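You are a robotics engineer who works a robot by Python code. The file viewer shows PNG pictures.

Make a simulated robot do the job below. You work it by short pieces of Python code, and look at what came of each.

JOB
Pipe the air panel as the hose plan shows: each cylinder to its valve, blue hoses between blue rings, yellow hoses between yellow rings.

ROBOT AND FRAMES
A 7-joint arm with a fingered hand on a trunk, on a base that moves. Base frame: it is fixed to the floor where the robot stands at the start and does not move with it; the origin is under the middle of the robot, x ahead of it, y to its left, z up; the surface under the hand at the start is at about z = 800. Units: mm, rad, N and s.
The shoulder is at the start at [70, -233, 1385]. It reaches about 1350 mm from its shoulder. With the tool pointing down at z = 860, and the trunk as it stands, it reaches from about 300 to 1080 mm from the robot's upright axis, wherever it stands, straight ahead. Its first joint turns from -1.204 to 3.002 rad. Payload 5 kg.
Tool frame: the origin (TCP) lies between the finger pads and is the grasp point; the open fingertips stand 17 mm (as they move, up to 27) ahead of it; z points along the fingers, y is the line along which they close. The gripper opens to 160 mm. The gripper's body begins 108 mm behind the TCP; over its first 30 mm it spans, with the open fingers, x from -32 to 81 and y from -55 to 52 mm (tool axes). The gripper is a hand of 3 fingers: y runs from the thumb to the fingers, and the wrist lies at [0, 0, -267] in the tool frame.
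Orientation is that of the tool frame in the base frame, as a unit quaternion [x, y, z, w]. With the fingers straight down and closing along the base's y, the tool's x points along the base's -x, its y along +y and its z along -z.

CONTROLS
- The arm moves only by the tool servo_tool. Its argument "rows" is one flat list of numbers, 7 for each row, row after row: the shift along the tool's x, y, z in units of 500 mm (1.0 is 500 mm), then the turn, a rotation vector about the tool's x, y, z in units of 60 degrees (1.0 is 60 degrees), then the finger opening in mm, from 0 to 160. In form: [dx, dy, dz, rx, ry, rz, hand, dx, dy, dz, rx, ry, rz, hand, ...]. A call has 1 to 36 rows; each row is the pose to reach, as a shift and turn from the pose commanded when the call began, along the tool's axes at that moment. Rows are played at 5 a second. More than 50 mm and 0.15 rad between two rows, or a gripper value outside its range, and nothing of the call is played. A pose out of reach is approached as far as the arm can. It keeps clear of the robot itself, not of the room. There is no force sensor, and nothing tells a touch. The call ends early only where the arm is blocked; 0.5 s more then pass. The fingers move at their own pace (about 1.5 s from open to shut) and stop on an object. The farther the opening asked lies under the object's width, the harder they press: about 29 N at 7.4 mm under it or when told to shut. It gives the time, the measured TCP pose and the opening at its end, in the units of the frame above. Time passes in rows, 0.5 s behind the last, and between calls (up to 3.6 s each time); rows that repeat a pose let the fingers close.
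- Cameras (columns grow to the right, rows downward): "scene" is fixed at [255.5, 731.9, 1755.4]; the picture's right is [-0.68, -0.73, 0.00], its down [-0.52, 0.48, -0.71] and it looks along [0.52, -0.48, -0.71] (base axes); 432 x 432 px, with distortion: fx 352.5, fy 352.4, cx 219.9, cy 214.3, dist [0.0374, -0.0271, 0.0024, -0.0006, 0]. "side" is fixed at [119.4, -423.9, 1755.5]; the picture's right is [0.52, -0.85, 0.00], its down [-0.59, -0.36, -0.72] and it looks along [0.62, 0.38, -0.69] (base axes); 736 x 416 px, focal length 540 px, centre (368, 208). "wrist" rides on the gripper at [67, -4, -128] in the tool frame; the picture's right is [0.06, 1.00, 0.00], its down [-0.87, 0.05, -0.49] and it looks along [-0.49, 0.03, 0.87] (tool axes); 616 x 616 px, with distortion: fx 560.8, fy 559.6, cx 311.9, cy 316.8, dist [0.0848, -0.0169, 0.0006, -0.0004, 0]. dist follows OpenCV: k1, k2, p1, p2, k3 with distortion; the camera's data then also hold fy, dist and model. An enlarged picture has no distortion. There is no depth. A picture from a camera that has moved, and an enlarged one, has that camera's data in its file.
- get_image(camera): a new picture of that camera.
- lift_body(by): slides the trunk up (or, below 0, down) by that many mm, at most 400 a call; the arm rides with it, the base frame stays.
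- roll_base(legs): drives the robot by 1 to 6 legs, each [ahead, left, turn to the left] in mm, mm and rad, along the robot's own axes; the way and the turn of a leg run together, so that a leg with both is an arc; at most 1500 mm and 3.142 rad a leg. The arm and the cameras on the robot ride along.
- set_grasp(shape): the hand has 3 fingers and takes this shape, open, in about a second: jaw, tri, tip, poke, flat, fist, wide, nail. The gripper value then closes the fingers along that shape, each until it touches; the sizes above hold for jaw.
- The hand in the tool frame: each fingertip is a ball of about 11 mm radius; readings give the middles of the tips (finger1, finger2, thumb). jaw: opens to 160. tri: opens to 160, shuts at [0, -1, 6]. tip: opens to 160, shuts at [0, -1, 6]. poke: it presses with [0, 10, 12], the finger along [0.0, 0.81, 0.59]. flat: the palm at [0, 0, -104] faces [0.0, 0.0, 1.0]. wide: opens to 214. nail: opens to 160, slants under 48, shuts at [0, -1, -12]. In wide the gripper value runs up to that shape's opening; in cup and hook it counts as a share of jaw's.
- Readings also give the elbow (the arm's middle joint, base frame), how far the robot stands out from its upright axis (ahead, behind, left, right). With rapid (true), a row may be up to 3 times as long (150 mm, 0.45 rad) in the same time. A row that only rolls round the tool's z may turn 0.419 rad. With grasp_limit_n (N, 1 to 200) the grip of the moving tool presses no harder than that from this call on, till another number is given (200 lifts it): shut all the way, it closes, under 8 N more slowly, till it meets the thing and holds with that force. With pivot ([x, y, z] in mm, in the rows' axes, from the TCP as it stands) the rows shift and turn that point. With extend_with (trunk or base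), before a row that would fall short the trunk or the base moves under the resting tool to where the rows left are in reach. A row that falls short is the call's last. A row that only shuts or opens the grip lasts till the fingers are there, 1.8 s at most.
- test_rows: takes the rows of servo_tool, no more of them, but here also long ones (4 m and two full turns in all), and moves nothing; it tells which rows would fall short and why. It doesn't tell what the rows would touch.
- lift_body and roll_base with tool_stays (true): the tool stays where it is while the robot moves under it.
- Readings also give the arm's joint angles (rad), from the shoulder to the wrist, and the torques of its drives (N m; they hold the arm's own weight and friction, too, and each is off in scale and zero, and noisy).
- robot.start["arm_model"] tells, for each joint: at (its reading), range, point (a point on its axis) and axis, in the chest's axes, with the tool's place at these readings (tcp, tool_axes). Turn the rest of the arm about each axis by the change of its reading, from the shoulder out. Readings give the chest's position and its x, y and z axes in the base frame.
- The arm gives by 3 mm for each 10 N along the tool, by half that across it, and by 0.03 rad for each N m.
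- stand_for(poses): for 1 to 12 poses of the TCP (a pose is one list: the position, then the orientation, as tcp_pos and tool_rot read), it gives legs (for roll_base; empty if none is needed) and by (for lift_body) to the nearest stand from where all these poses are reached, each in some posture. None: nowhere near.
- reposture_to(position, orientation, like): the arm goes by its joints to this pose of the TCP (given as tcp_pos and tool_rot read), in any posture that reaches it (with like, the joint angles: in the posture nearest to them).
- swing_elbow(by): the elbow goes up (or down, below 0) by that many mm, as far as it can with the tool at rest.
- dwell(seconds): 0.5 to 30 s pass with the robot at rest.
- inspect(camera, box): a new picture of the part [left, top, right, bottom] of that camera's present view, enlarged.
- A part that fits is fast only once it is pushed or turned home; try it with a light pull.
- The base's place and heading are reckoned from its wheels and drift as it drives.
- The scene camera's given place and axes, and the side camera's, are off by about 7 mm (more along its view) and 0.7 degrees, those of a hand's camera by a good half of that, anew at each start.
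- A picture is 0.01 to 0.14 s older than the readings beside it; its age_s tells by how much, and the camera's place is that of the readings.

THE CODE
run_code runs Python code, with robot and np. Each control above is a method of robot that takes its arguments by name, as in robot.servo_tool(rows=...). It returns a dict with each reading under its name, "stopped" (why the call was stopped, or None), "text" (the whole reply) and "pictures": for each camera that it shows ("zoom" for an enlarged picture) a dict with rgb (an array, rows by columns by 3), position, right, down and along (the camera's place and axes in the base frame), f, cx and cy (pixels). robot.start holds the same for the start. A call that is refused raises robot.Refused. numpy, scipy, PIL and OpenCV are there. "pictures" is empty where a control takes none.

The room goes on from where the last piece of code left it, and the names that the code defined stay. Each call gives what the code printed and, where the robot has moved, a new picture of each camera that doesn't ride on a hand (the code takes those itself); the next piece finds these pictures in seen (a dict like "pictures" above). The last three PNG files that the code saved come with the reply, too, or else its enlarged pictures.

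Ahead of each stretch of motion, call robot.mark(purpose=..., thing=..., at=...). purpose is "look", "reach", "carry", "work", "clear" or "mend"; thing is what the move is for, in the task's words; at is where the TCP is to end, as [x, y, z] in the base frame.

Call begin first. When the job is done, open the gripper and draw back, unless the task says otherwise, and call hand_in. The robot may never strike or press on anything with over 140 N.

Request:
begin()

```text
The code runs in /workdir/runs/start0.
t: 0.0
tcp_pos: [630.7, -493.8, 1148.9]
tool_rot: [0.0, 1.0, 0.0, -0.001]
gripper_width: 159.9
shape: jaw
fingertips: [[14.9, 90.1, 7.6], [-14.7, 89.7, 6.5], [0.3, -91.7, 5.4]]
joint angles: [-0.503, 2.218, 0.358, 2.042, -1.098, 0.382, 0.845]
joint torques: [22.52, 24.64, 23.25, -6.66, 0.56, 0.22, -0.21]
elbow: [266.4, -672.3, 1674.5]
trunk travel left (down, up): [-775.0, 165.0]
robot x, y, heading: [-0.8, -0.9, 0.004]
stands out: [693.0, 280.0, 280.0, 784.0]
chest position: [4.9, -7.8, 1384.9]
chest axes: [[1.0, 0.0, -0.0032], [0.0, 1.0, 0.0053], [0.0032, -0.0053, 1.0]]
at 0 s; pictures: scene, side
```

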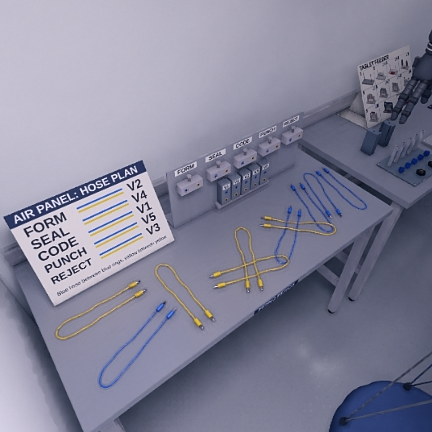

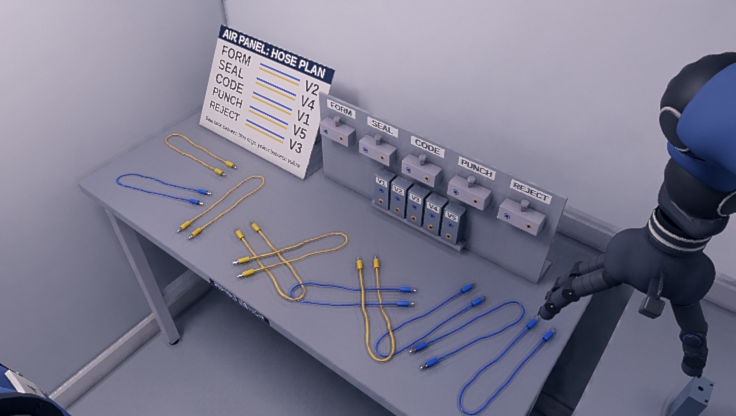

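```python
import numpy as np, cv2, json
from PIL import Image
print(robot.start.keys())
for k,v in robot.start.items():
    if k!='pictures': print(k, v)
for c,p in robot.start['pictures'].items():
    print(c,{k:v for k,v in p.items() if k!='rgb'})
r=robot.inspect(camera='side',box=[190,10,350,190])
print(r['text'])
print({k:v for k,v in r['pictures']['zoom'].items() if k!='rgb'}, r['pictures']['zoom']['rgb'].shape)
r=robot.inspect(camera='side',box=[310,80,580,290])
r=robot.inspect(camera='scene',box=[155,100,315,240])
```

```text
dict_keys(['stopped', 'text', 't', 'tcp_pos', 'tool_rot', 'gripper_width', 'shape', 'fingertips', 'joint angles', 'joint torques', 'elbow', 'trunk travel left (down, up)', 'robot x, y, heading', 'stands out', 'chest position', 'chest axes', 'pictures', 'arm_model'])
stopped None
text t: 0.0
tcp_pos: [630.7, -493.8, 1148.9]
tool_rot: [0.0, 1.0, 0.0, -0.001]
gripper_width: 159.9
shape: jaw
fingertips: [[14.9, 90.1, 7.6], [-14.7, 89.7, 6.5], [0.3, -91.7, 5.4]]
joint angles: [-0.503, 2.218, 0.358, 2.042, -1.098, 0.382, 0.845]
joint torques: [22.52, 24.64, 23.25, -6.66, 0.56, 0.22, -0.21]
elbow: [266.4, -672.3, 1674.5]
trunk travel left (down, up): [-775.0, 165.0]
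robot x, y, heading: [-0.8, -0.9, 0.004]
stands out: [693.0, 280.0, 280.0, 784.0]
chest position: [4.9, -7.8, 1384.9]
chest axes: [[1.0, 0.0, -0.0032], [0.0, 1.0, 0.0053], [0.0032, -0.0053, 1.0]]
t 0.0
tcp_pos [630.7, -493.8, 1148.9]
tool_rot [0.0, 1.0, 0.0, -0.001]
gripper_width 159.9
shape jaw
fingertips [[14.9, 90.1, 7.6], [-14.7, 89.7, 6.5], [0.3, -91.7, 5.4]]
joint angles [-0.503, 2.218, 0.358, 2.042, -1.098, 0.382, 0.845]
joint torques [22.52, 24.64, 23.25, -6.66, 0.56, 0.22, -0.21]
elbow [266.4, -672.3, 1674.5]
trunk travel left (down, up) [-775.0, 165.0]
robot x, y, heading [-0.8, -0.9, 0.004]
stands out [693.0, 280.0, 280.0, 784.0]
chest position [4.9, -7.8, 1384.9]
chest axes [[1.0, 0.0, -0.0032], [0.0, 1.0, 0.0053], [0.0032, -0.0053, 1.0]]
arm_model {'at': [-0.50178, 2.21866, 0.35762, 2.04186, -1.09746, 0.38293, 0.84422], 'range': [[-1.15192, 2.96706], [-0.40143, 2.56563], [-2.56563, 2.56563], [0.03491, 2.51327], [-1.46608, 1.46608], [-2.00713, 2.00713], [-3.00197, 3.00197]], 'point': [[65.5, -138.0, 1.5], [65.5, -225.9, 2.0], [114.1, -359.8, 92.0], [263.6, -664.2, 294.3], [595.5, -454.9, 128.8], [622.3, -479.1, 41.8], [622.6, -479.6, -13.2]], 'axis': [[0.0, -1.0, 0.0053], [-0.8783, 0.0025, 0.4782], [0.2886, -0.7945, 0.5342], [0.0497, 0.5697, 0.8204], [0.6911, -0.6126, 0.3835], [0.6644, 0.7474, -0.0035], [0.0056, -0.0097, -0.9999]], 'slides': [False, False, False, False, False, False, False], 'tcp': [623.8, -481.7, -224.9], 'tool_axes': [[-1.0, 0.0001, -0.0056], [0.0002, 1.0, -0.0097], [0.0056, -0.0097, -0.9999]]}
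scene {'position': array([ 255.5,  731.9, 1755.4]), 'right': array([-0.6787, -0.7345,  0.    ]), 'down': array([-0.5199,  0.4804, -0.7063]), 'along': array([ 0.5188, -0.4794, -0.7079]), 'f': 352.5, 'cx': 219.9, 'cy': 214.3, 'fy': 352.4, 'dist': array([ 0.0374, -0.0271,  0.0024, -0.0006,  0.    ]), 'model': 'radial', 'age_s': 0.068}
wrist {'position': array([ 564. , -497.1, 1277.6]), 'right': array([-6.34e-02,  9.98e-01, -1.00e-04]), 'down': array([0.8696, 0.0553, 0.4907]), 'along': array([ 0.4897,  0.031 , -0.8713]), 'f': 560.8, 'cx': 311.9, 'cy': 316.8, 'fy': 559.6, 'dist': array([ 0.0848, -0.0169,  0.0006, -0.0004,  0.    ]), 'model': 'radial', 'age_s': 0.094}
side {'position': array([ 119.4, -423.9, 1755.5]), 'right': array([ 0.5197, -0.8544,  0.    ]), 'down': array([-0.5902, -0.359 , -0.723 ]), 'along': array([ 0.6177,  0.3757, -0.6909]), 'f': 540.3, 'cx': 368.0, 'cy': 208.0, 'age_s': 0.069}
2.31 times; it has an f, cx and cy of its own
{'position': array([ 119.4, -423.9, 1755.5]), 'right': array([ 0.5197, -0.8544,  0.    ]), 'down': array([-0.5902, -0.359 , -0.723 ]), 'along': array([ 0.6177,  0.3757, -0.6909]), 'f': 1248.7, 'cx': 594.5, 'cy': 457.6, 'age_s': 0.069} (416, 736, 3)
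at 0 s; pictures: 002_zoom.png, 003_zoom.png, 004_zoom.png
```

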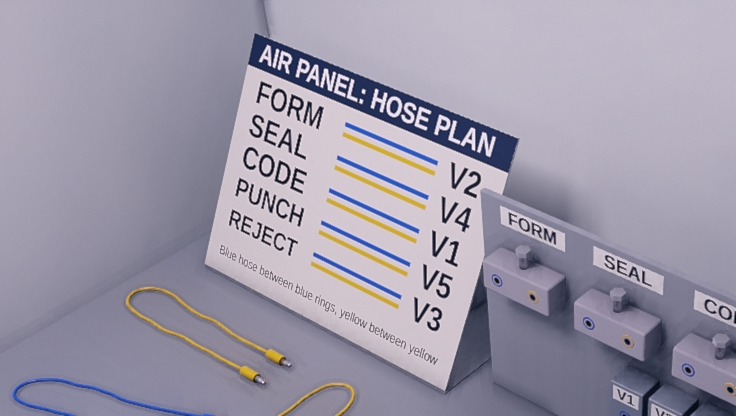

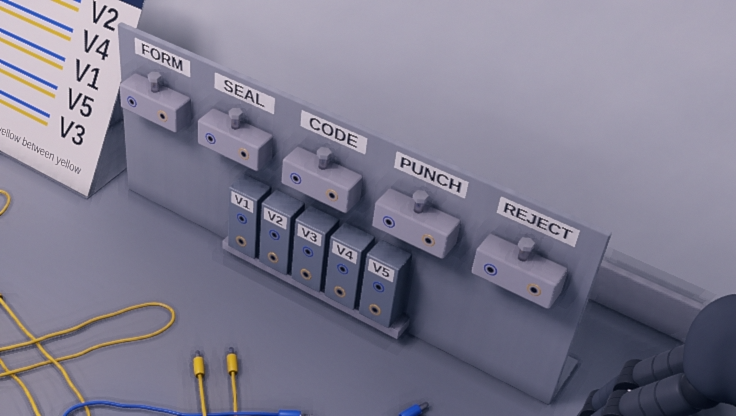

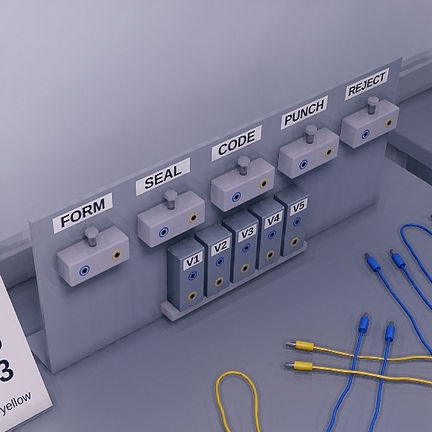

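```python
import os
def save(p,name,scale=1):
    im=p['rgb'] if isinstance(p,dict) else p
    im=Image.fromarray(np.asarray(im).astype(np.uint8))
    if scale!=1: im=im.resize((int(im.width*scale),int(im.height*scale)),Image.LANCZOS)
    im.save(name)
def zoom(cam,box):
    return robot.inspect(camera=cam,box=[float(b) for b in box])['pictures']['zoom']
def ray(p,u,v):
    fx=p['f'];fy=p.get('fy',fx)
    if p.get('dist') is not None:
        K=np.array([[fx,0,p['cx']],[0,fy,p['cy']],[0,0,1.]])
        x,y=cv2.undistortPoints(np.array([[[u,v]]],float),K,np.array(p['dist'],float))[0,0]
    else:
        x=(u-p['cx'])/fx;y=(v-p['cy'])/fy
    d=np.array(p['along'])+x*np.array(p['right'])+y*np.array(p['down'])
    return np.array(p['position'],float),d/np.linalg.norm(d)
def proj(p,X):
    X=np.atleast_2d(X)-np.array(p['position'])
    x=X@np.array(p['right']);y=X@np.array(p['down']);z=X@np.array(p['along'])
    x=x/z;y=y/z
    if p.get('dist') is not None:
        k1,k2,p1,p2,k3=p['dist'];r2=x*x+y*y;f=1+k1*r2+k2*r2*r2+k3*r2**3
        x,y=x*f+2*p1*x*y+p2*(r2+2*x*x),y*f+p1*(r2+2*y*y)+2*p2*x*y
    return np.stack([p['f']*x+p['cx'],p.get('fy',p['f'])*y+p['cy']],-1).squeeze()
def tri(rays):
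    A=np.zeros((3,3));b=np.zeros(3)
    for o,d in rays:
        M=np.eye(3)-np.outer(d,d);A+=M;b+=M@o
    X=np.linalg.solve(A,b)
    return X,[float(np.linalg.norm(np.cross(X-o,d))) for o,d in rays]
def onz(p,u,v,z):
    o,d=ray(p,u,v);return o+d*(z-o[2])/d[2]
Z={}
Z['sv']=zoom('side',[360,165,483,255])
Z['cv']=zoom('scene',[205,150,285,222])
Z['sp']=zoom('side',[330,245,453,315])
print(Z['sv']['f'],Z['cv']['f'],Z['sp']['f'])
```

```text
2497.4 1905.2 3210.9
at 0 s; pictures: 005_zoom.png, 006_zoom.png, 007_zoom.png
```

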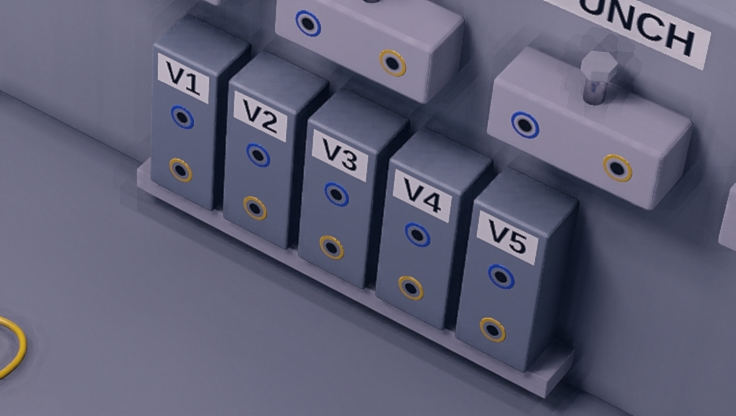

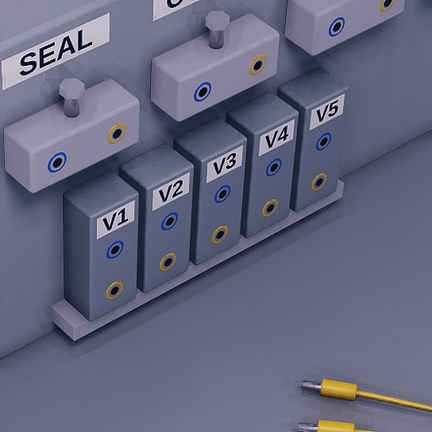

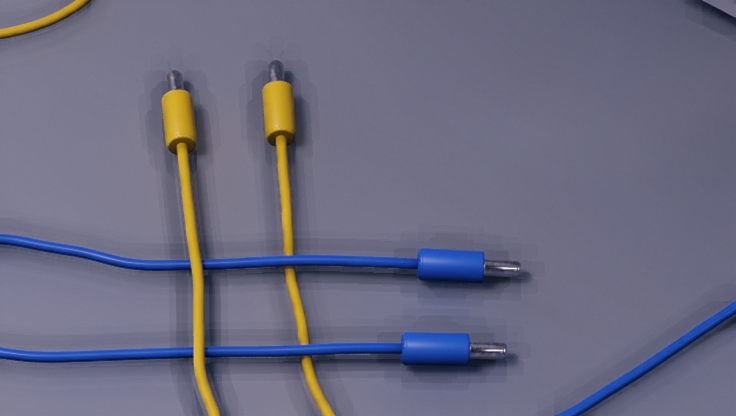

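```python
Z['s_all']=zoom('side',[310,80,580,290]); Z['c_all']=zoom('scene',[155,100,315,240])
names=['FORMb','FORMy','SEALb','SEALy','CODEb','CODEy','PUNCHb','PUNCHy','REJECTb','REJECTy']+[f'V{i}{c}' for i in range(1,6) for c in 'by']
sp=[(132,102),(162,116),(209,138),(244,154),(295,178),(332,195),(388,222),(429,240),(490,269),(534,289),(241,218),(241,241),(275,234),(273,257),(308,251),(306,274),(343,269),(341,292),(380,287),(377,309)]
cp=[(84,271),(117,254),(164,232),(194,217),(237,197),(264,183),(304,164),(329,151),(365,134),(389,122),(192,276),(192,296),(219,262),(219,282),(246,248),(245,268),(272,235),(270,255),(297,222),(295,242)]
def darkc(p,u,v,R=5):
    g=p['rgb'].astype(float).mean(2)
    for it in range(3):
        u0,v0=int(round(u)),int(round(v))
        w=g[v0-R:v0+R+1,u0-R:u0+R+1]
        yy,xx=np.mgrid[v0-R:v0+R+1,u0-R:u0+R+1]
        m=((xx-u)**2+(yy-v)**2<=R*R)
        th=w[m].min()+0.45*(np.median(w[m&((xx-u)**2+(yy-v)**2>=(0.7*R)**2)])-w[m].min())
        ww=np.clip(th-w,0,None)*m
        u,v=(ww*xx).sum()/ww.sum(),(ww*yy).sum()/ww.sum()
    return u,v
P0={};RAYS={}
for n,a,b in zip(names,sp,cp):
    # refine on high zoom
    o=[]
    for cam,zz,uv in (('side',Z['s_all'],a),('scene',Z['c_all'],b)):
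        ro,rd=ray(zz,*uv)
        full=robot.start['pictures'][cam]
        c=proj(full,ro+rd*1000)
        h=35 if cam=='side' else 36
        w=61 if cam=='side' else 36
        z=zoom(cam,[c[0]-w,c[1]-h,c[0]+w,c[1]+h])
        u,v=proj(z,ro+rd*1000)
        u2,v2=darkc(z,u,v,R=11 if cam=='side' else 7)
        o.append(ray(z,u2,v2))
    X,e=tri(o);P0[n]=X;RAYS[n]=o
    print(n,X.round(1),np.round(e,1))
Z['h1']=zoom('side',[100,120,280,250]);Z['h2']=zoom('side',[220,210,430,370]);Z['h3']=zoom('side',[350,260,580,416])
```

```text
FORMb [976.5 217.6 989.6] [2. 2.]
FORMy [971.6 169.7 989.9] [1.6 1.6]
SEALb [964.3  97.8 990.4] [1.2 1.2]
SEALy [959.4  50.  990.7] [0.9 0.9]
CODEb [952.  -21.7 991.3] [0.4 0.4]
CODEy [947.  -69.4 991.6] [0.2 0.2]
PUNCHb [ 939.7 -140.9  992.2] [0.3 0.3]
PUNCHy [ 934.6 -188.5  992.5] [0.5 0.5]
REJECTb [ 927.2 -259.8  993.1] [0.9 0.9]
REJECTy [ 922.2 -307.3  993.4] [1.2 1.2]
V1b [959.   50.4 891.5] [1.2 1.2]
V1y [958.8  50.6 853.8] [1.2 1.2]
V2b [954.    2.6 891.8] [1. 1.]
V2y [953.8   2.8 854.2] [1.1 1.1]
V3b [949.2 -45.  892.2] [0.6 0.6]
V3y [948.8 -44.9 854.6] [0.8 0.8]
V4b [944.3 -92.7 892.5] [0.3 0.3]
V4y [944.2 -92.5 854.9] [0.4 0.4]
V5b [ 939.4 -140.4  892.9] [0. 0.]
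V5y [ 939.2 -140.1  855.3] [0.1 0.1]
at 0 s; pictures: 050_zoom.png, 051_zoom.png, 052_zoom.png
```

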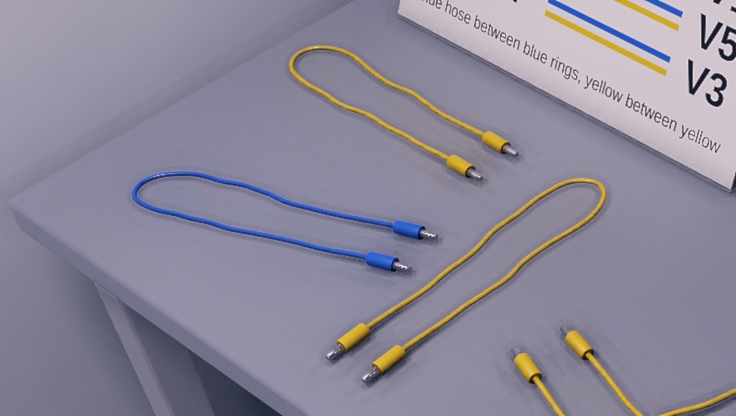

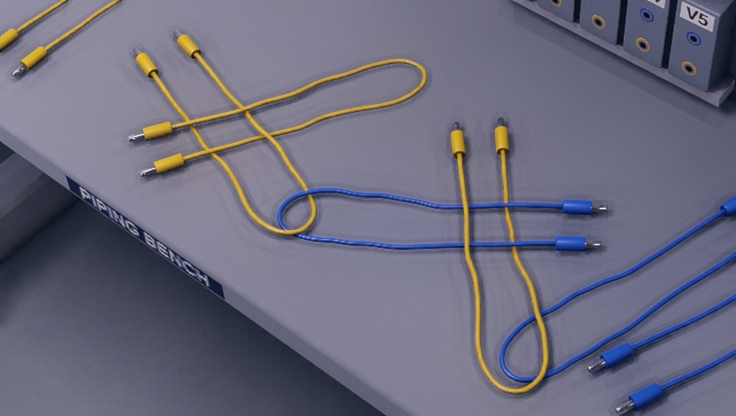

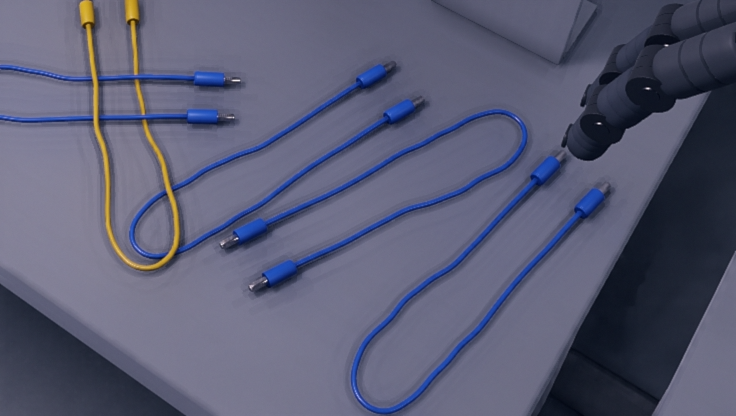

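```python
def mosaic(cam,boxes,z,xr=(380,1100),yr=(-620,850),res=1.0):
    xs=np.arange(xr[1],xr[0],-res);ys=np.arange(yr[1],yr[0],-res)
    X,Y=np.meshgrid(xs,ys,indexing='ij')
    pts=np.stack([X.ravel(),Y.ravel(),np.full(X.size,z)],1)
    out=np.zeros(X.shape+(3,),np.uint8)
    for p in boxes:
        uv=proj(p,pts).reshape(X.shape+(2,)).astype(np.float32)
        h,w=p['rgb'].shape[:2]
        m=(uv[...,0]>1)&(uv[...,0]<w-2)&(uv[...,1]>1)&(uv[...,1]<h-2)
        im=cv2.remap(np.asarray(p['rgb']).astype(np.uint8),uv[...,0],uv[...,1],cv2.INTER_LINEAR)
        out[m]=im[m]
    return out
def grid(im,xr,yr,res,step=100):
    im=im.copy()
    for x in range(int(np.ceil(xr[0]/step))*step,xr[1],step):
        r=int((xr[1]-x)/res);cv2.line(im,(0,r),(im.shape[1],r),(255,255,255),1);cv2.putText(im,str(x),(2,r-2),0,0.45,(255,80,80),1)
    for y in range(int(np.ceil(yr[0]/step))*step,yr[1],step):
        c=int((yr[1]-y)/res);cv2.line(im,(c,0),(c,im.shape[0]),(255,255,255),1);cv2.putText(im,str(y),(c+2,12),0,0.45,(255,80,80),1)
    return im
def tiles(cam,x0,y0,x1,y1,w,h):
    T=[]
    for y in np.arange(y0,y1,h*0.9):
        for x in np.arange(x0,x1,w*0.9):
            W,H=(736,416) if cam=='side' else (432,432)
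            xx=min(x,W-w);yy=min(y,H-h)
            T.append(zoom(cam,[xx,yy,xx+w,yy+h]))
    return T
TS=tiles('side',70,100,580,416,184,104)
TC=tiles('scene',30,130,400,420,108,108)
xr=(380,1100);yr=(-620,850)
save(grid(mosaic('side',TS,804,xr,yr),xr,yr,1),'m1.png')
save(grid(mosaic('scene',TC,804,xr,yr),xr,yr,1),'m2.png')
save(robot.get_image(camera='wrist')['pictures']['wrist'],'w.png')
```

```text
at 0 s; pictures: m1.png, m2.png, w.png
```

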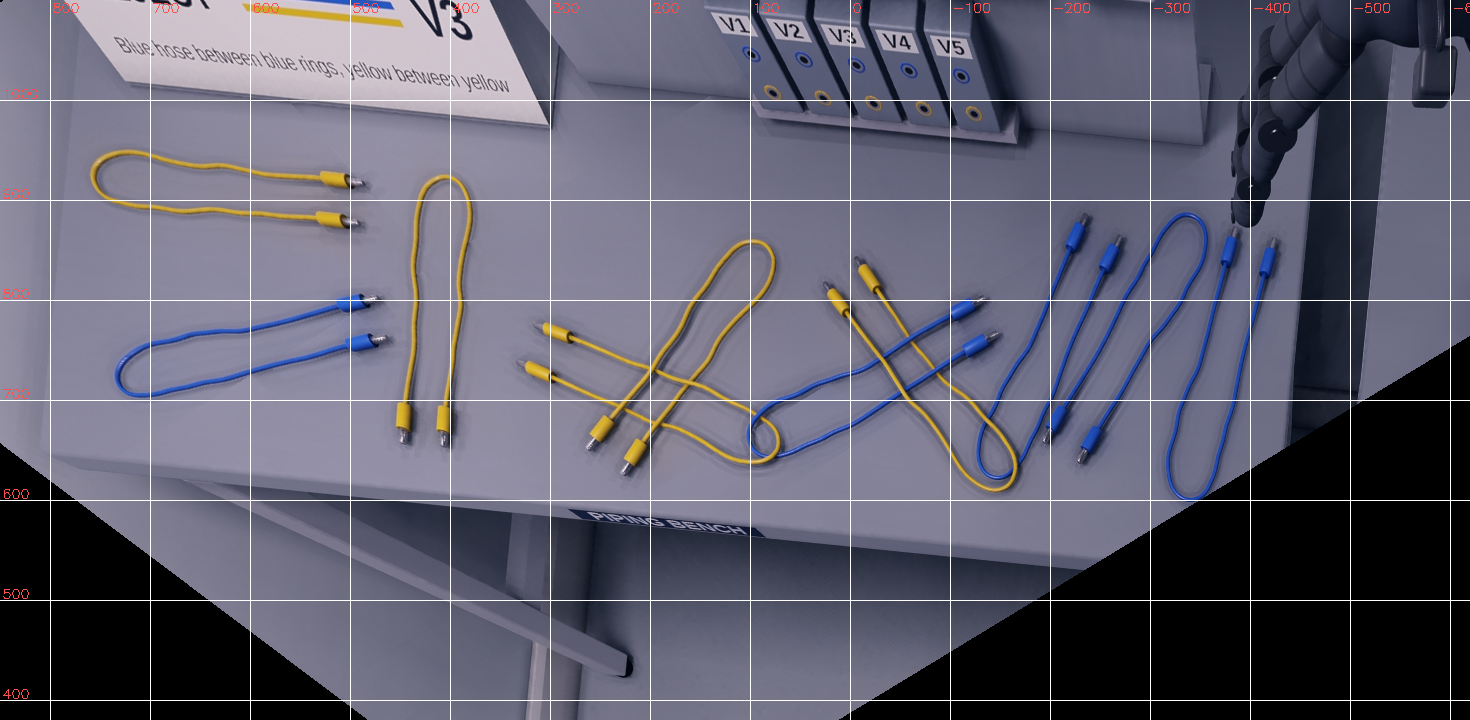

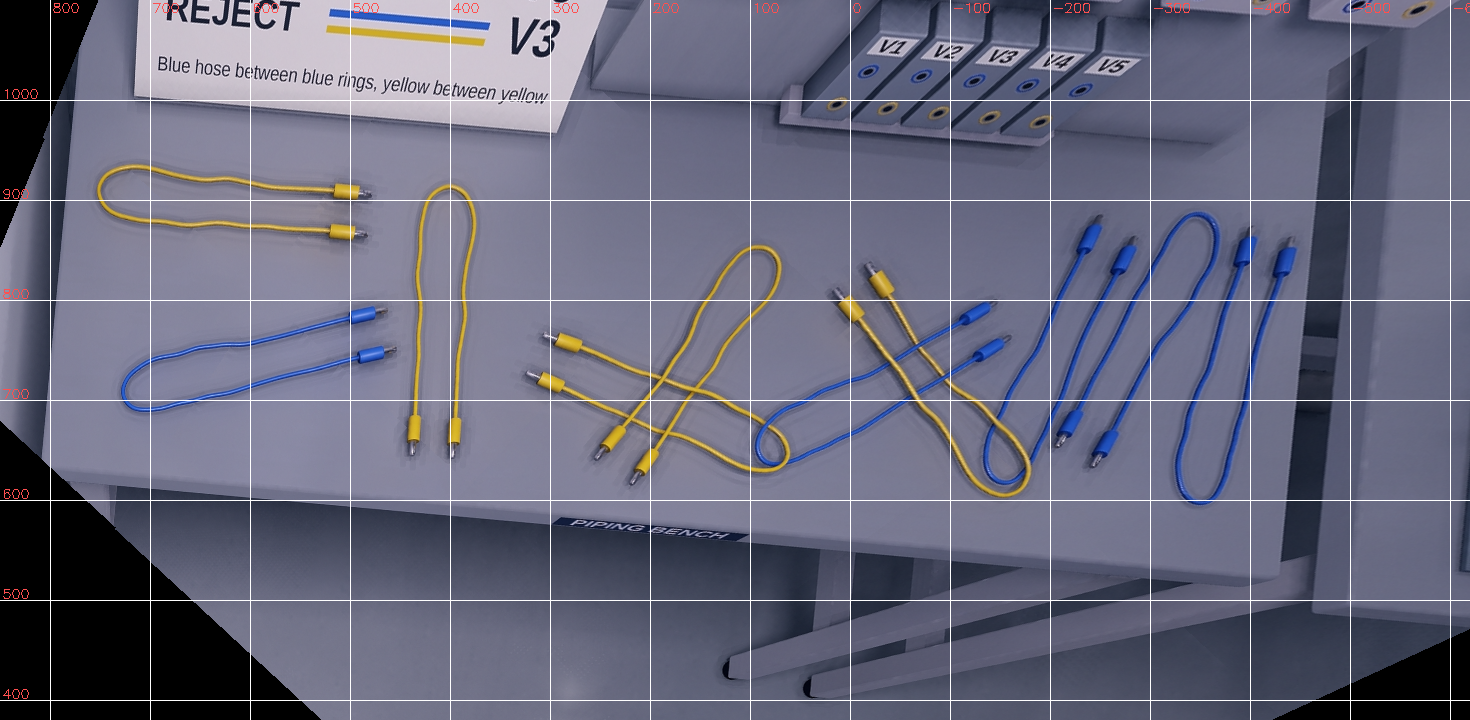

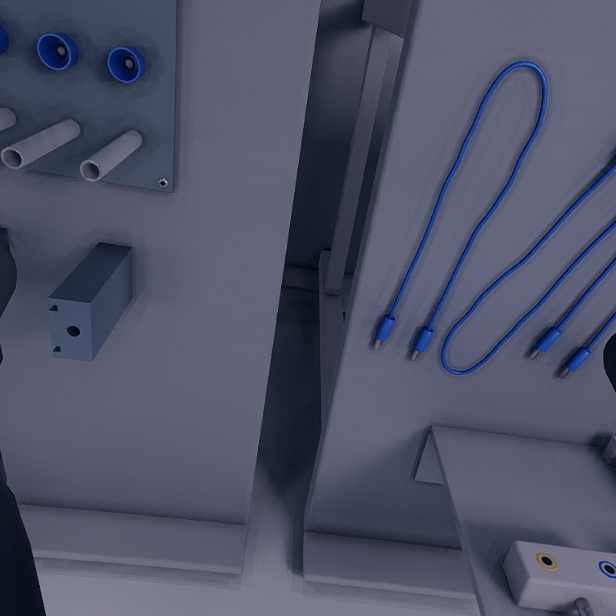

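```python
save(zoom('side',[500,200,736,416]),'a.png',1.5)
save(zoom('scene',[352,60,432,160]),'b.png',1.5)
save(zoom('wrist',[350,290,453,393]),'c.png',1.2)
```

```text
at 0 s; pictures: a.png, b.png, c.png
```

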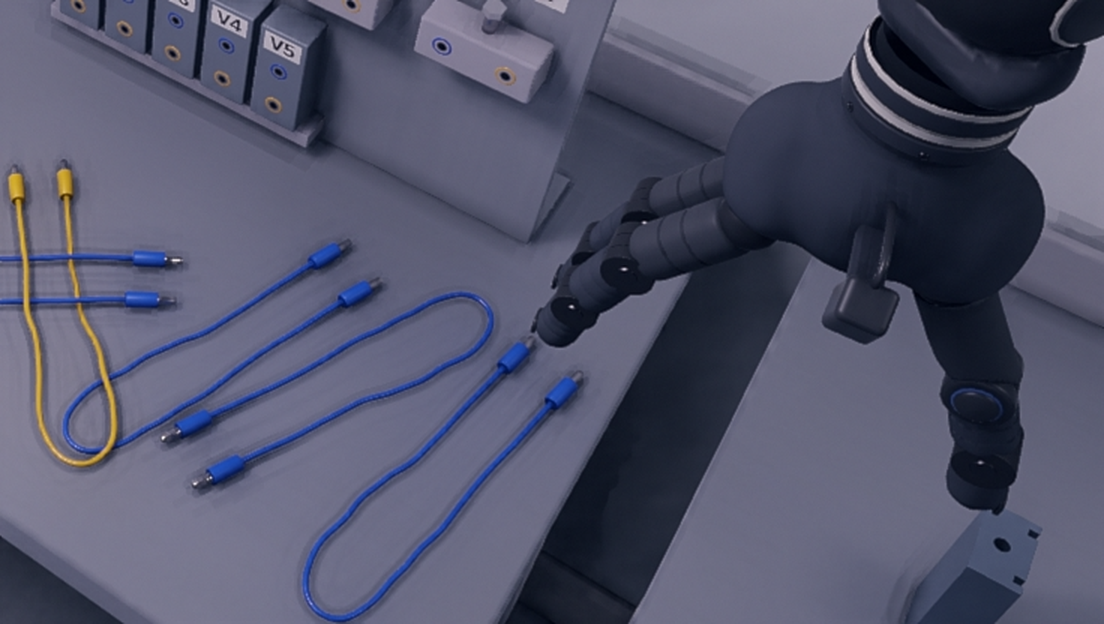

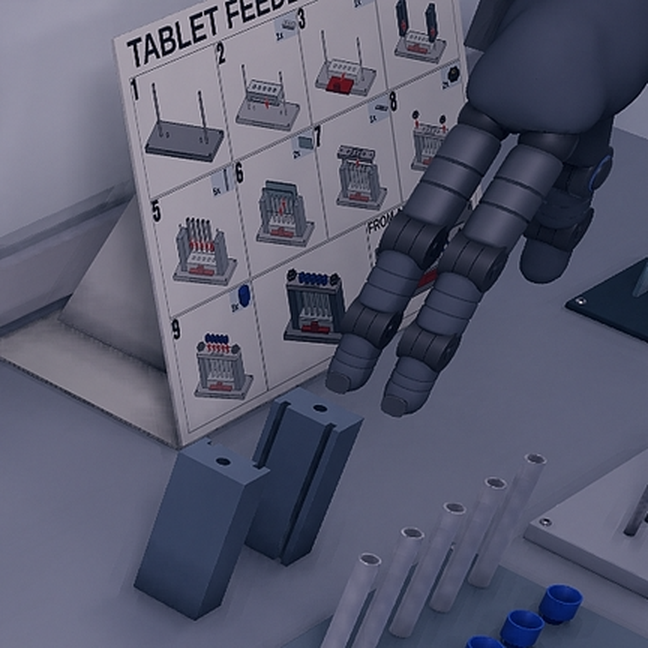

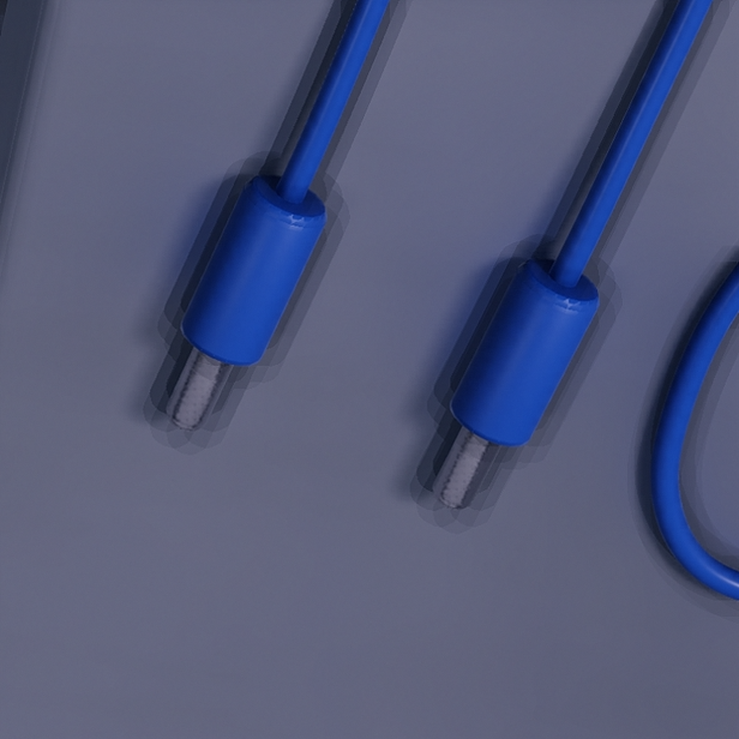

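```python
from scipy.spatial.transform import Rotation as Rot, Slerp
from scipy.optimize import least_squares
AM=robot.start['arm_model']
def FK(q):
    R=np.eye(3);t=np.zeros(3);pts=[]
    for i in range(7):
        a=np.array(AM['axis'][i]);a=a/np.linalg.norm(a);p=np.array(AM['point'][i])
        pts.append(R@p+t)
        Ri=Rot.from_rotvec(a*(q[i]-AM['at'][i])).as_matrix()
        t=R@(p-Ri@p)+t;R=R@Ri
    return R@np.array(AM['tcp'])+t, R@np.array(AM['tool_axes']).T, np.array(pts)
p,R,pts=FK(np.zeros(7)+[0,0,0,0,0,0,0]);print(p.round(),R.round(2),pts.round())
CH=np.array(robot.start['chest position']);CA=np.array(robot.start['chest axes']).T
p,R,pts=FK(robot.start['joint angles']);print(CH+CA@p,(CA@R).round(3))
# plug size from the wrist zoom and side zoom
pw=zoom('wrist',[350,290,453,393]); ps=zoom('side',[500,300,623,369])
save(ps,'a.png',1.5)
for uv in [(248,182),(325,210),(182,330),(260,362),(287,199),(218,355),(184,428),(170,410),(210,415)]:
    print(uv,onz(pw,uv[0]/1.2,uv[1]/1.2,806).round(1))
```

```text
[   70.  -233. -1345.] [[ 0.    1.    0.  ]
 [ 1.   -0.   -0.01]
 [-0.01  0.   -1.  ]] [[   66.  -138.     2.]
 [   65.  -226.     2.]
 [   66.  -227.  -166.]
 [  105.  -229.  -559.]
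 [   69.  -231.  -984.]
 [   69.  -232. -1078.]
 [   69.  -232. -1133.]]
[ 627.73961587 -488.47204938 1154.73878061] [[-1.     0.001  0.002]
 [ 0.001  1.    -0.005]
 [-0.002 -0.005 -1.   ]]
(248, 182) [ 823.  -410.9  806. ]
(325, 210) [ 826.6 -400.   806. ]
(182, 330) [ 846.7 -417.   806. ]
(260, 362) [ 851.2 -405.7  806. ]
(287, 199) [ 825.3 -405.3  806. ]
(218, 355) [ 850.4 -411.6  806. ]
(184, 428) [ 862.6 -414.8  806. ]
(170, 410) [ 859.7 -417.1  806. ]
(210, 415) [ 860.2 -411.5  806. ]
at 0 s; pictures: a.png
```

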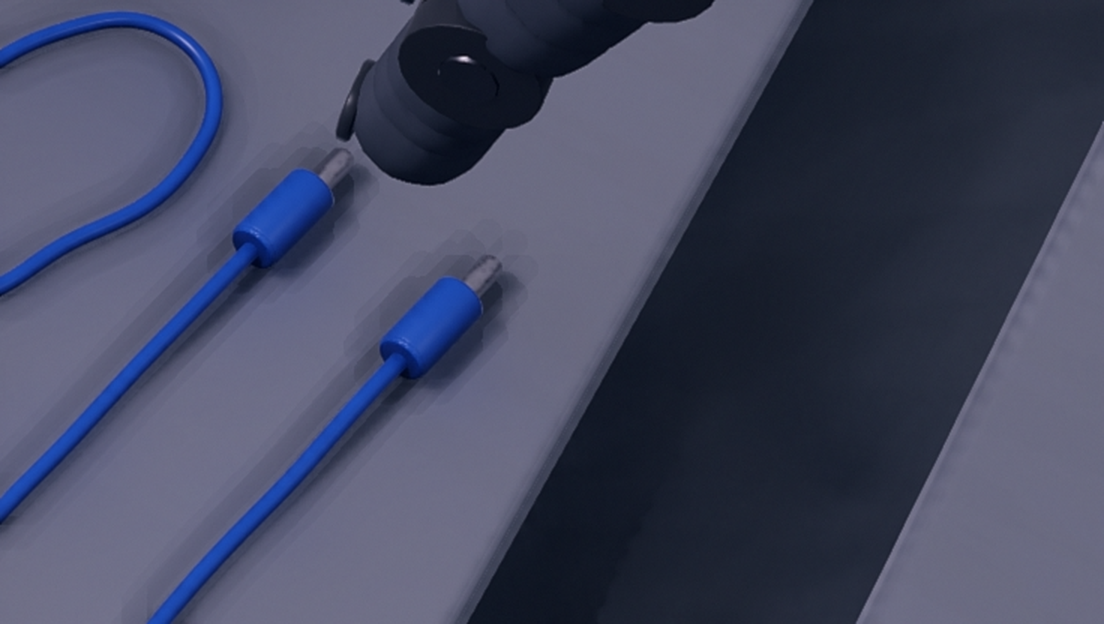

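```python
robot.mark(purpose='reach',thing='yellow hose, first end',at=[820,-20,817])
r=robot.set_grasp(shape='tip');print(r['text'])
save(zoom('side',[500,200,736,416]),'a.png',1.5)
save(zoom('scene',[352,60,432,160]),'b.png',1.5)
```

```text
t: 0.9
tcp_pos: [630.4, -493.7, 1149.3]
tool_rot: [0.0, 1.0, 0.001, -0.001]
gripper_width: 159.9
shape: tip
fingertips: [[14.9, 90.1, 7.6], [-14.7, 89.7, 6.5], [0.3, -91.7, 5.4]]
joint angles: [-0.501, 2.218, 0.358, 2.042, -1.098, 0.384, 0.843]
joint torques: [23.1, 26.05, 21.81, -6.03, 0.55, -0.11, -0.1]
elbow: [266.4, -672.3, 1674.5]
trunk travel left (down, up): [-775.0, 165.0]
robot x, y, heading: [-0.8, -0.9, 0.004]
stands out: [693.0, 280.0, 280.0, 784.0]
chest position: [4.9, -7.8, 1384.8]
chest axes: [[1.0, 0.0, -0.0033], [0.0, 1.0, 0.0053], [0.0033, -0.0053, 1.0]]
at 1 s; pictures: scene, side, a.png, b.png
```

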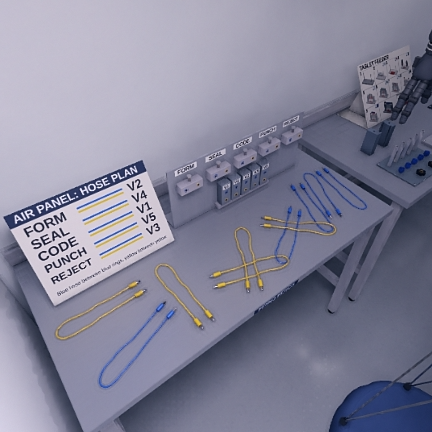

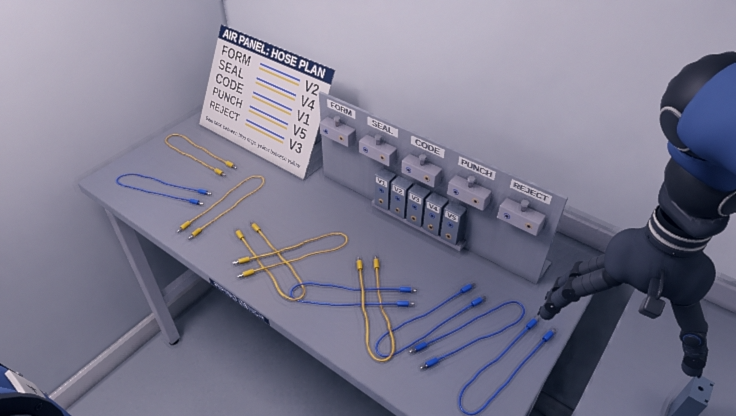

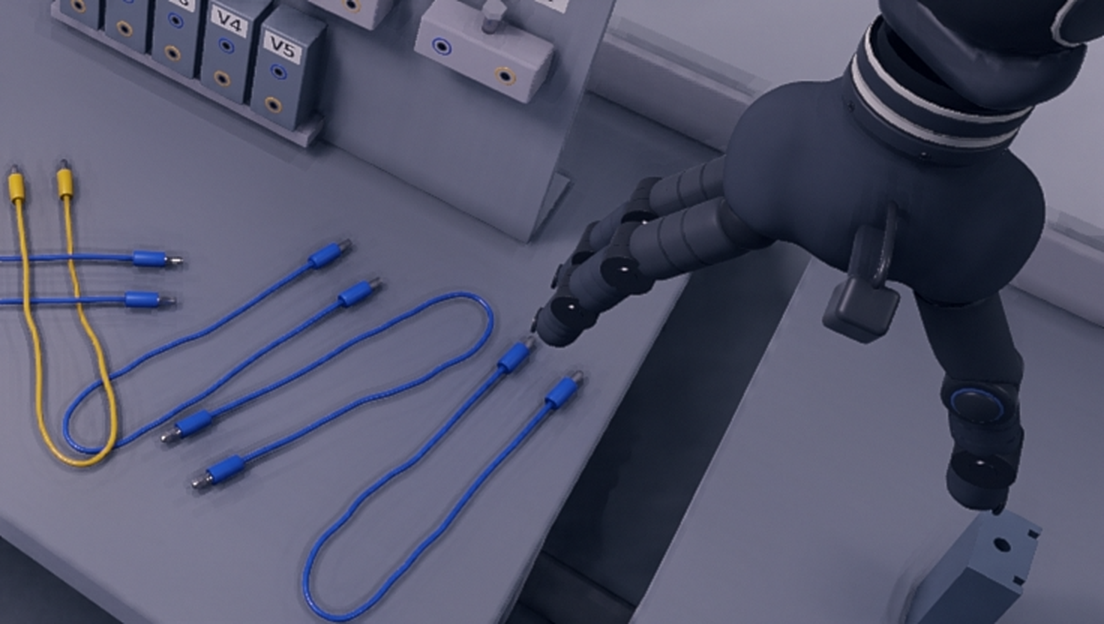

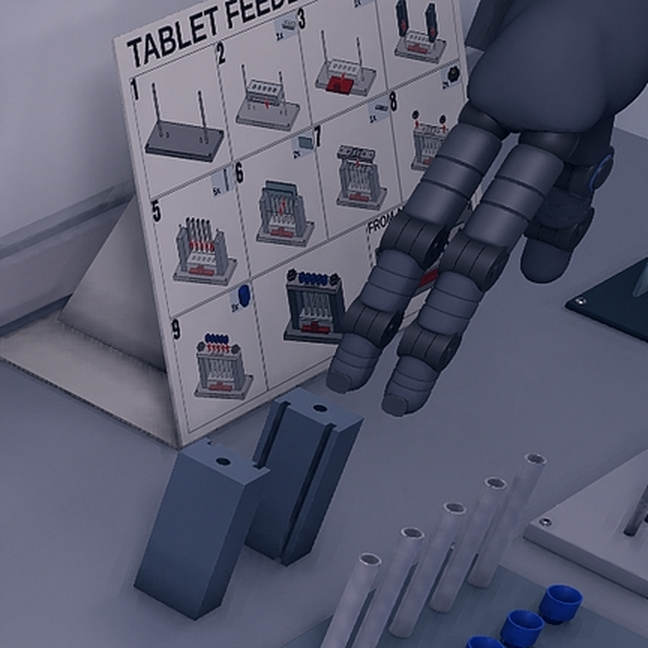

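```python
UP=np.array([0,0,1.])
def Rof(psi,th,roll=0):
    psi=np.radians(psi);th=np.radians(th)
    f=np.array([np.cos(psi),np.sin(psi),0])
    z=f*np.sin(th)-UP*np.cos(th);x=-f*np.cos(th)-UP*np.sin(th)
    R=np.stack([x,np.cross(z,x),z],1)
    return Rot.from_rotvec(f*np.radians(roll)).as_matrix()@R
S={'p':np.array(r['tcp_pos']),'R':Rof(0,0),'h':160.,'last':r}
def meas(r=None):
    r=r or S['last'];return np.array(r['tcp_pos'],float),Rot.from_quat(r['tool_rot']).as_matrix()
def path(wps,vmax=44,wmax=0.135,blend=40,ease=True,start=None):
    """wps: list of (p,R,hand). smooth path with rounded corners -> list of poses"""
    st=start or (S['p'],S['R'],S['h'])
    W=[st]+[(np.array(p,float),R,h) for p,R,h in wps]
    c=[max(np.linalg.norm(b[0]-a[0])/vmax,Rot.from_matrix(a[1].T@b[1]).magnitude()/wmax,1e-3) for a,b in zip(W,W[1:])]
    s=np.r_[0,np.cumsum(c)];sl=Slerp(s,Rot.from_matrix([w[1] for w in W]))
    Pp=np.array([w[0] for w in W]);H=np.array([w[2] for w in W],float)
    def lin(u): return np.array([np.interp(u,s,Pp[:,k]) for k in range(3)])
    def pos(u):
        for i in range(1,len(W)-1):
            b=min(blend/vmax,c[i-1]/2,c[i]/2)
            if abs(u-s[i])<b:
                t=(u-s[i]+b)/(2*b);return (1-t)**2*lin(s[i]-b)+2*t*(1-t)*Pp[i]+t*t*lin(s[i]+b)
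        return lin(u)
    L=s[-1]
    if ease:
        n=1
        while True:
            v=np.array([min(1,(k+1)/2.2,(n-k)/2.8) for k in range(n)])
            if v.sum()>=L:break
            n+=1
        us=np.cumsum(v)/v.sum()*L
    else:
        n=int(np.ceil(L));us=np.arange(1,n+1)/n*L
    us=np.minimum(us,L)
    return [(pos(u),sl(u).as_matrix(),float(np.interp(u,s,H))) for u in us]
def rows_of(poses,p0=None,R0=None):
    p0=S['p'] if p0 is None else p0;R0=S['R'] if R0 is None else R0
    rows=[];prev=np.zeros(3)
    for p,R,h in poses:
        rv=Rot.from_matrix(R0.T@R).as_rotvec();a=np.linalg.norm(rv)
        if a>1e-6:
            alt=rv*(1-2*np.pi/a)
            if np.linalg.norm(alt-prev)<np.linalg.norm(rv-prev): rv=alt
        prev=rv
        rows+=list(R0.T@(p-p0)/500)+list(rv/(np.pi/3))+[h]
    return [float(x) for x in rows]
LOG=[]
def play(poses,quiet=False,**kw):
    for i in range(0,len(poses),36):
        ps=poses[i:i+36]
        r=robot.servo_tool(rows=rows_of(ps),**kw)
        S['p'],S['R'],S['h']=ps[-1];S['last']=r;LOG.append(r)
        pm,Rm=meas(r)
        if not quiet or r['stopped']:
            print('t',r['t'],'rows',len(ps),'tcp',pm,'err',(pm-S['p']).round(1),np.round(Rot.from_matrix(Rm@S['R'].T).as_rotvec(),4),'w',r['gripper_width'],'stopped',r['stopped'])
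            print('  q',r['joint angles'],'tips',r['fingertips'])
        if r['stopped']:
            print(r['text']);S['p'],S['R']=pm,Rm;break
    return r
def go(wps,**kw):
    pk={k:kw.pop(k) for k in ('vmax','wmax','blend','ease') if k in kw}
    return play(path(wps,**pk),**kw)
def test(wps,**pk):
    ps=path(wps,**pk)
    if len(ps)>36: ps=[ps[i] for i in np.linspace(0,len(ps)-1,36).round().astype(int)]
    t=robot.test_rows(rows=rows_of(ps));print(t['text']);return t
def wrist():
    r=robot.get_image(camera='wrist');p=r['pictures']['wrist'];p['tcp']=meas(r) if 'tcp_pos' in r else meas();return p
W0=wrist()
Z['w0a']=zoom('wrist',[500,500,616,616]);Z['w0b']=zoom('wrist',[350,290,453,393]);Z['w0c']=zoom('wrist',[513,300,616,403])
print(robot.get_image(camera='wrist')['text'])
wp=[([720,-300,1080],Rof(0,15),80),([770,-130,970],Rof(10,30),30)]
test(wp)
go(wp)
W1=wrist();save(W1,'w.png',1.3)
save(zoom('side',[330,130,630,330]),'a.png',1.3)
save(zoom('scene',[250,80,400,230]),'b.png',1.5)
```

```text
taken
would fall short: row 11, 12 (row 11: joint 1, 2 at its end (1 is at the shoulder); short by 10.0 mm and 0.017 rad; another posture of the arm reaches the last pose; with extend_with the robot looks for a place from which the rows are in reach)
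fingertips at the last pose, as now bent (base frame): [[745.0, -42.0, 959.0], [770.0, -38.0, 974.0], [788.0, -219.0, 968.0]]
t 4.2 rows 12 tcp [ 765.3 -149.9  983.8] err [ -4.7 -19.9  13.8] [ 0.0034  0.0315 -0.0195] w 33.5 stopped None
  q [-1.152, 2.567, 0.813, 2.112, -0.794, -0.421, 1.236] tips [[14.7, 27.9, 5.8], [-15.3, 27.1, 6.6], [0.0, -29.2, 4.6]]
at 4 s; pictures: scene, side, w.png, a.png, b.png
```

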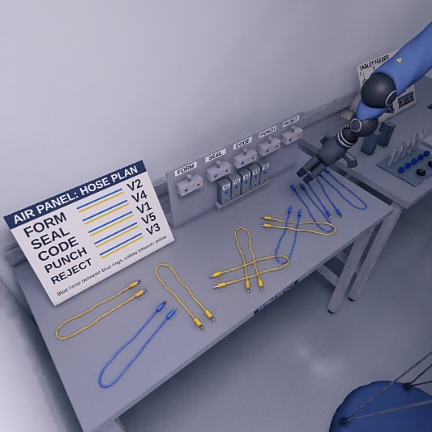

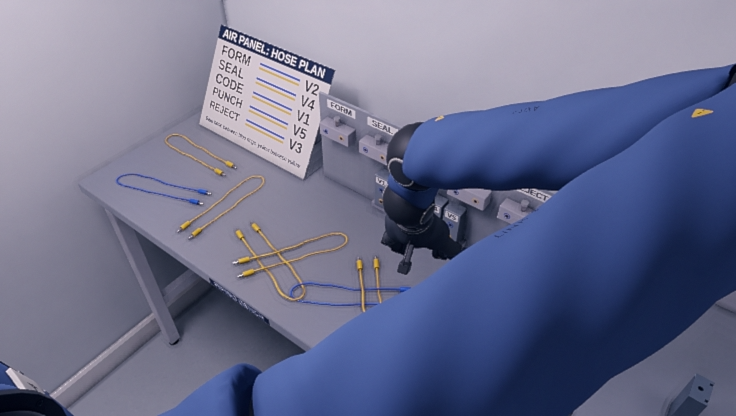

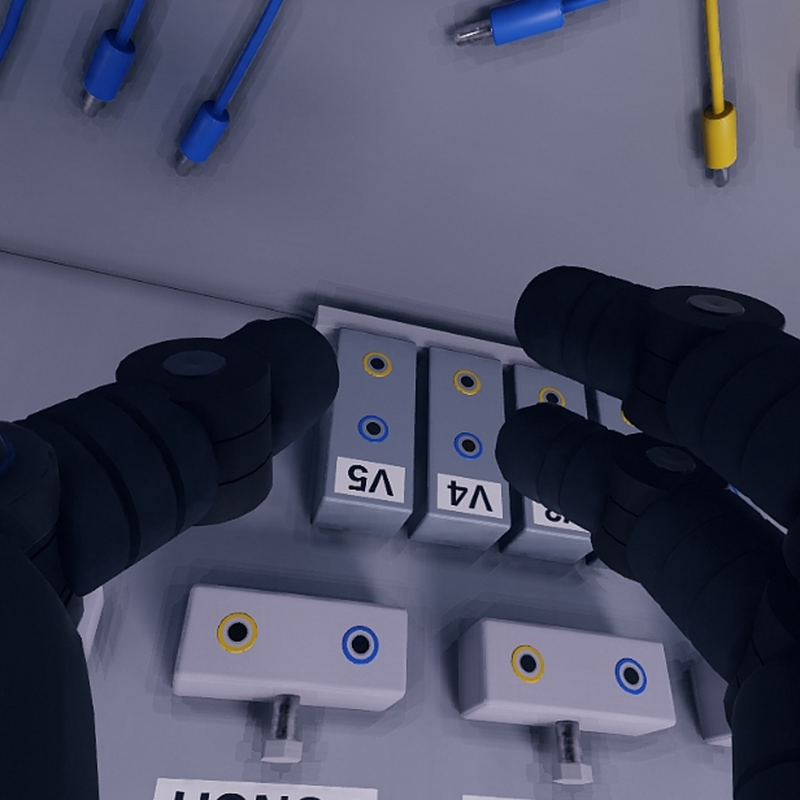

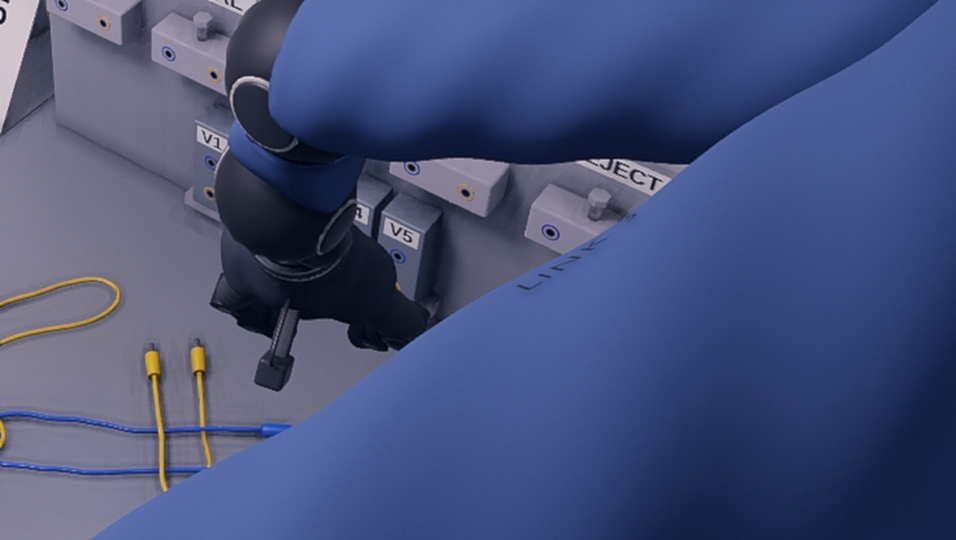

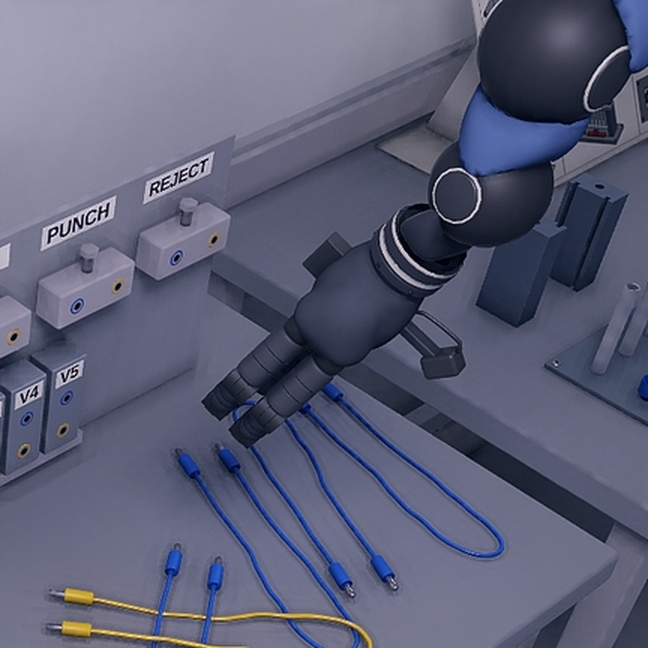

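```python
S['p'],S['R']=meas()
print(S['last']['text'])
save(zoom('wrist',[130,435,233,538]),'a.png',1.2)
pm,Rm=meas()
def totool(p,u,v,x):
    o,d=ray(p,u,v);pm,Rm=p['tcp'];o=Rm.T@(o-pm);d=Rm.T@d
    return o+d*(x-o[0])/d[0]
for n,uv,x in [('th tip',(285,372),0),('th DIP',(195,362),12),('th DIP low',(195,490),-12),('th PIP',(-20,450),13),('f1 tip',(572,322),15),('f1 DIP',(715,303),27),('f2 tip',(545,452),-15),('f2 DIP',(672,458),-3)]:
    print(n,totool(W1,uv[0]/1.3,uv[1]/1.3,x).round(1))
im=np.asarray(W1['rgb']).astype(float);im=(255*(im/255)**0.5).astype(np.uint8).copy()
for t in S['last']['fingertips']:
    X=pm+Rm@np.array(t);uv=proj(W1,X);rr=11*560/np.linalg.norm(X-W1['position'])
    cv2.circle(im,tuple(int(round(a)) for a in uv),int(rr),(255,0,0),1)
save(im,'w.png',1.6)
save(zoom('scene',[285,115,365,195]),'b.png',2)
```

```text
t: 4.2
tcp_pos: [765.3, -149.9, 983.8]
tool_rot: [-0.074, 0.967, 0.023, 0.243]
gripper_width: 33.5
shape: tip
fingertips: [[14.7, 27.9, 5.8], [-15.3, 27.1, 6.6], [0.0, -29.2, 4.6]]
joint angles: [-1.152, 2.567, 0.813, 2.112, -0.794, -0.421, 1.236]
joint torques: [34.34, 5.53, 23.21, -1.3, 0.67, -0.76, -0.11]
elbow: [525.5, -514.0, 1559.7]
out of reach, approached as far as the arm can: row 11 (row 11: joint 1, 2 at its end (1 is at the shoulder); short by 10.0 mm and 0.017 rad)
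joints allow a turn about the tool's z of: [1.745, -4.189]
trunk travel left (down, up): [-775.0, 165.0]
robot x, y, heading: [-0.8, -0.9, 0.004]
stands out: [793.0, 280.0, 280.0, 618.0]
chest position: [6.1, -4.3, 1383.8]
chest axes: [[1.0, 0.0001, -0.0045], [-0.0001, 1.0, 0.0037], [0.0045, -0.0037, 1.0]]
th tip [  0.  -22.6   4.9]
th DIP [ 12.  -34.2 -17. ]
th DIP low [-12.  -35.2 -20.4]
th PIP [ 13.  -53.2 -47.8]
f1 tip [15.  33.2  3.3]
f1 DIP [ 27.   50.5 -15.4]
f2 tip [-15.   32.7   3.4]
f2 DIP [ -3.   50.9 -15.4]
at 4 s; pictures: a.png, w.png, b.png
```

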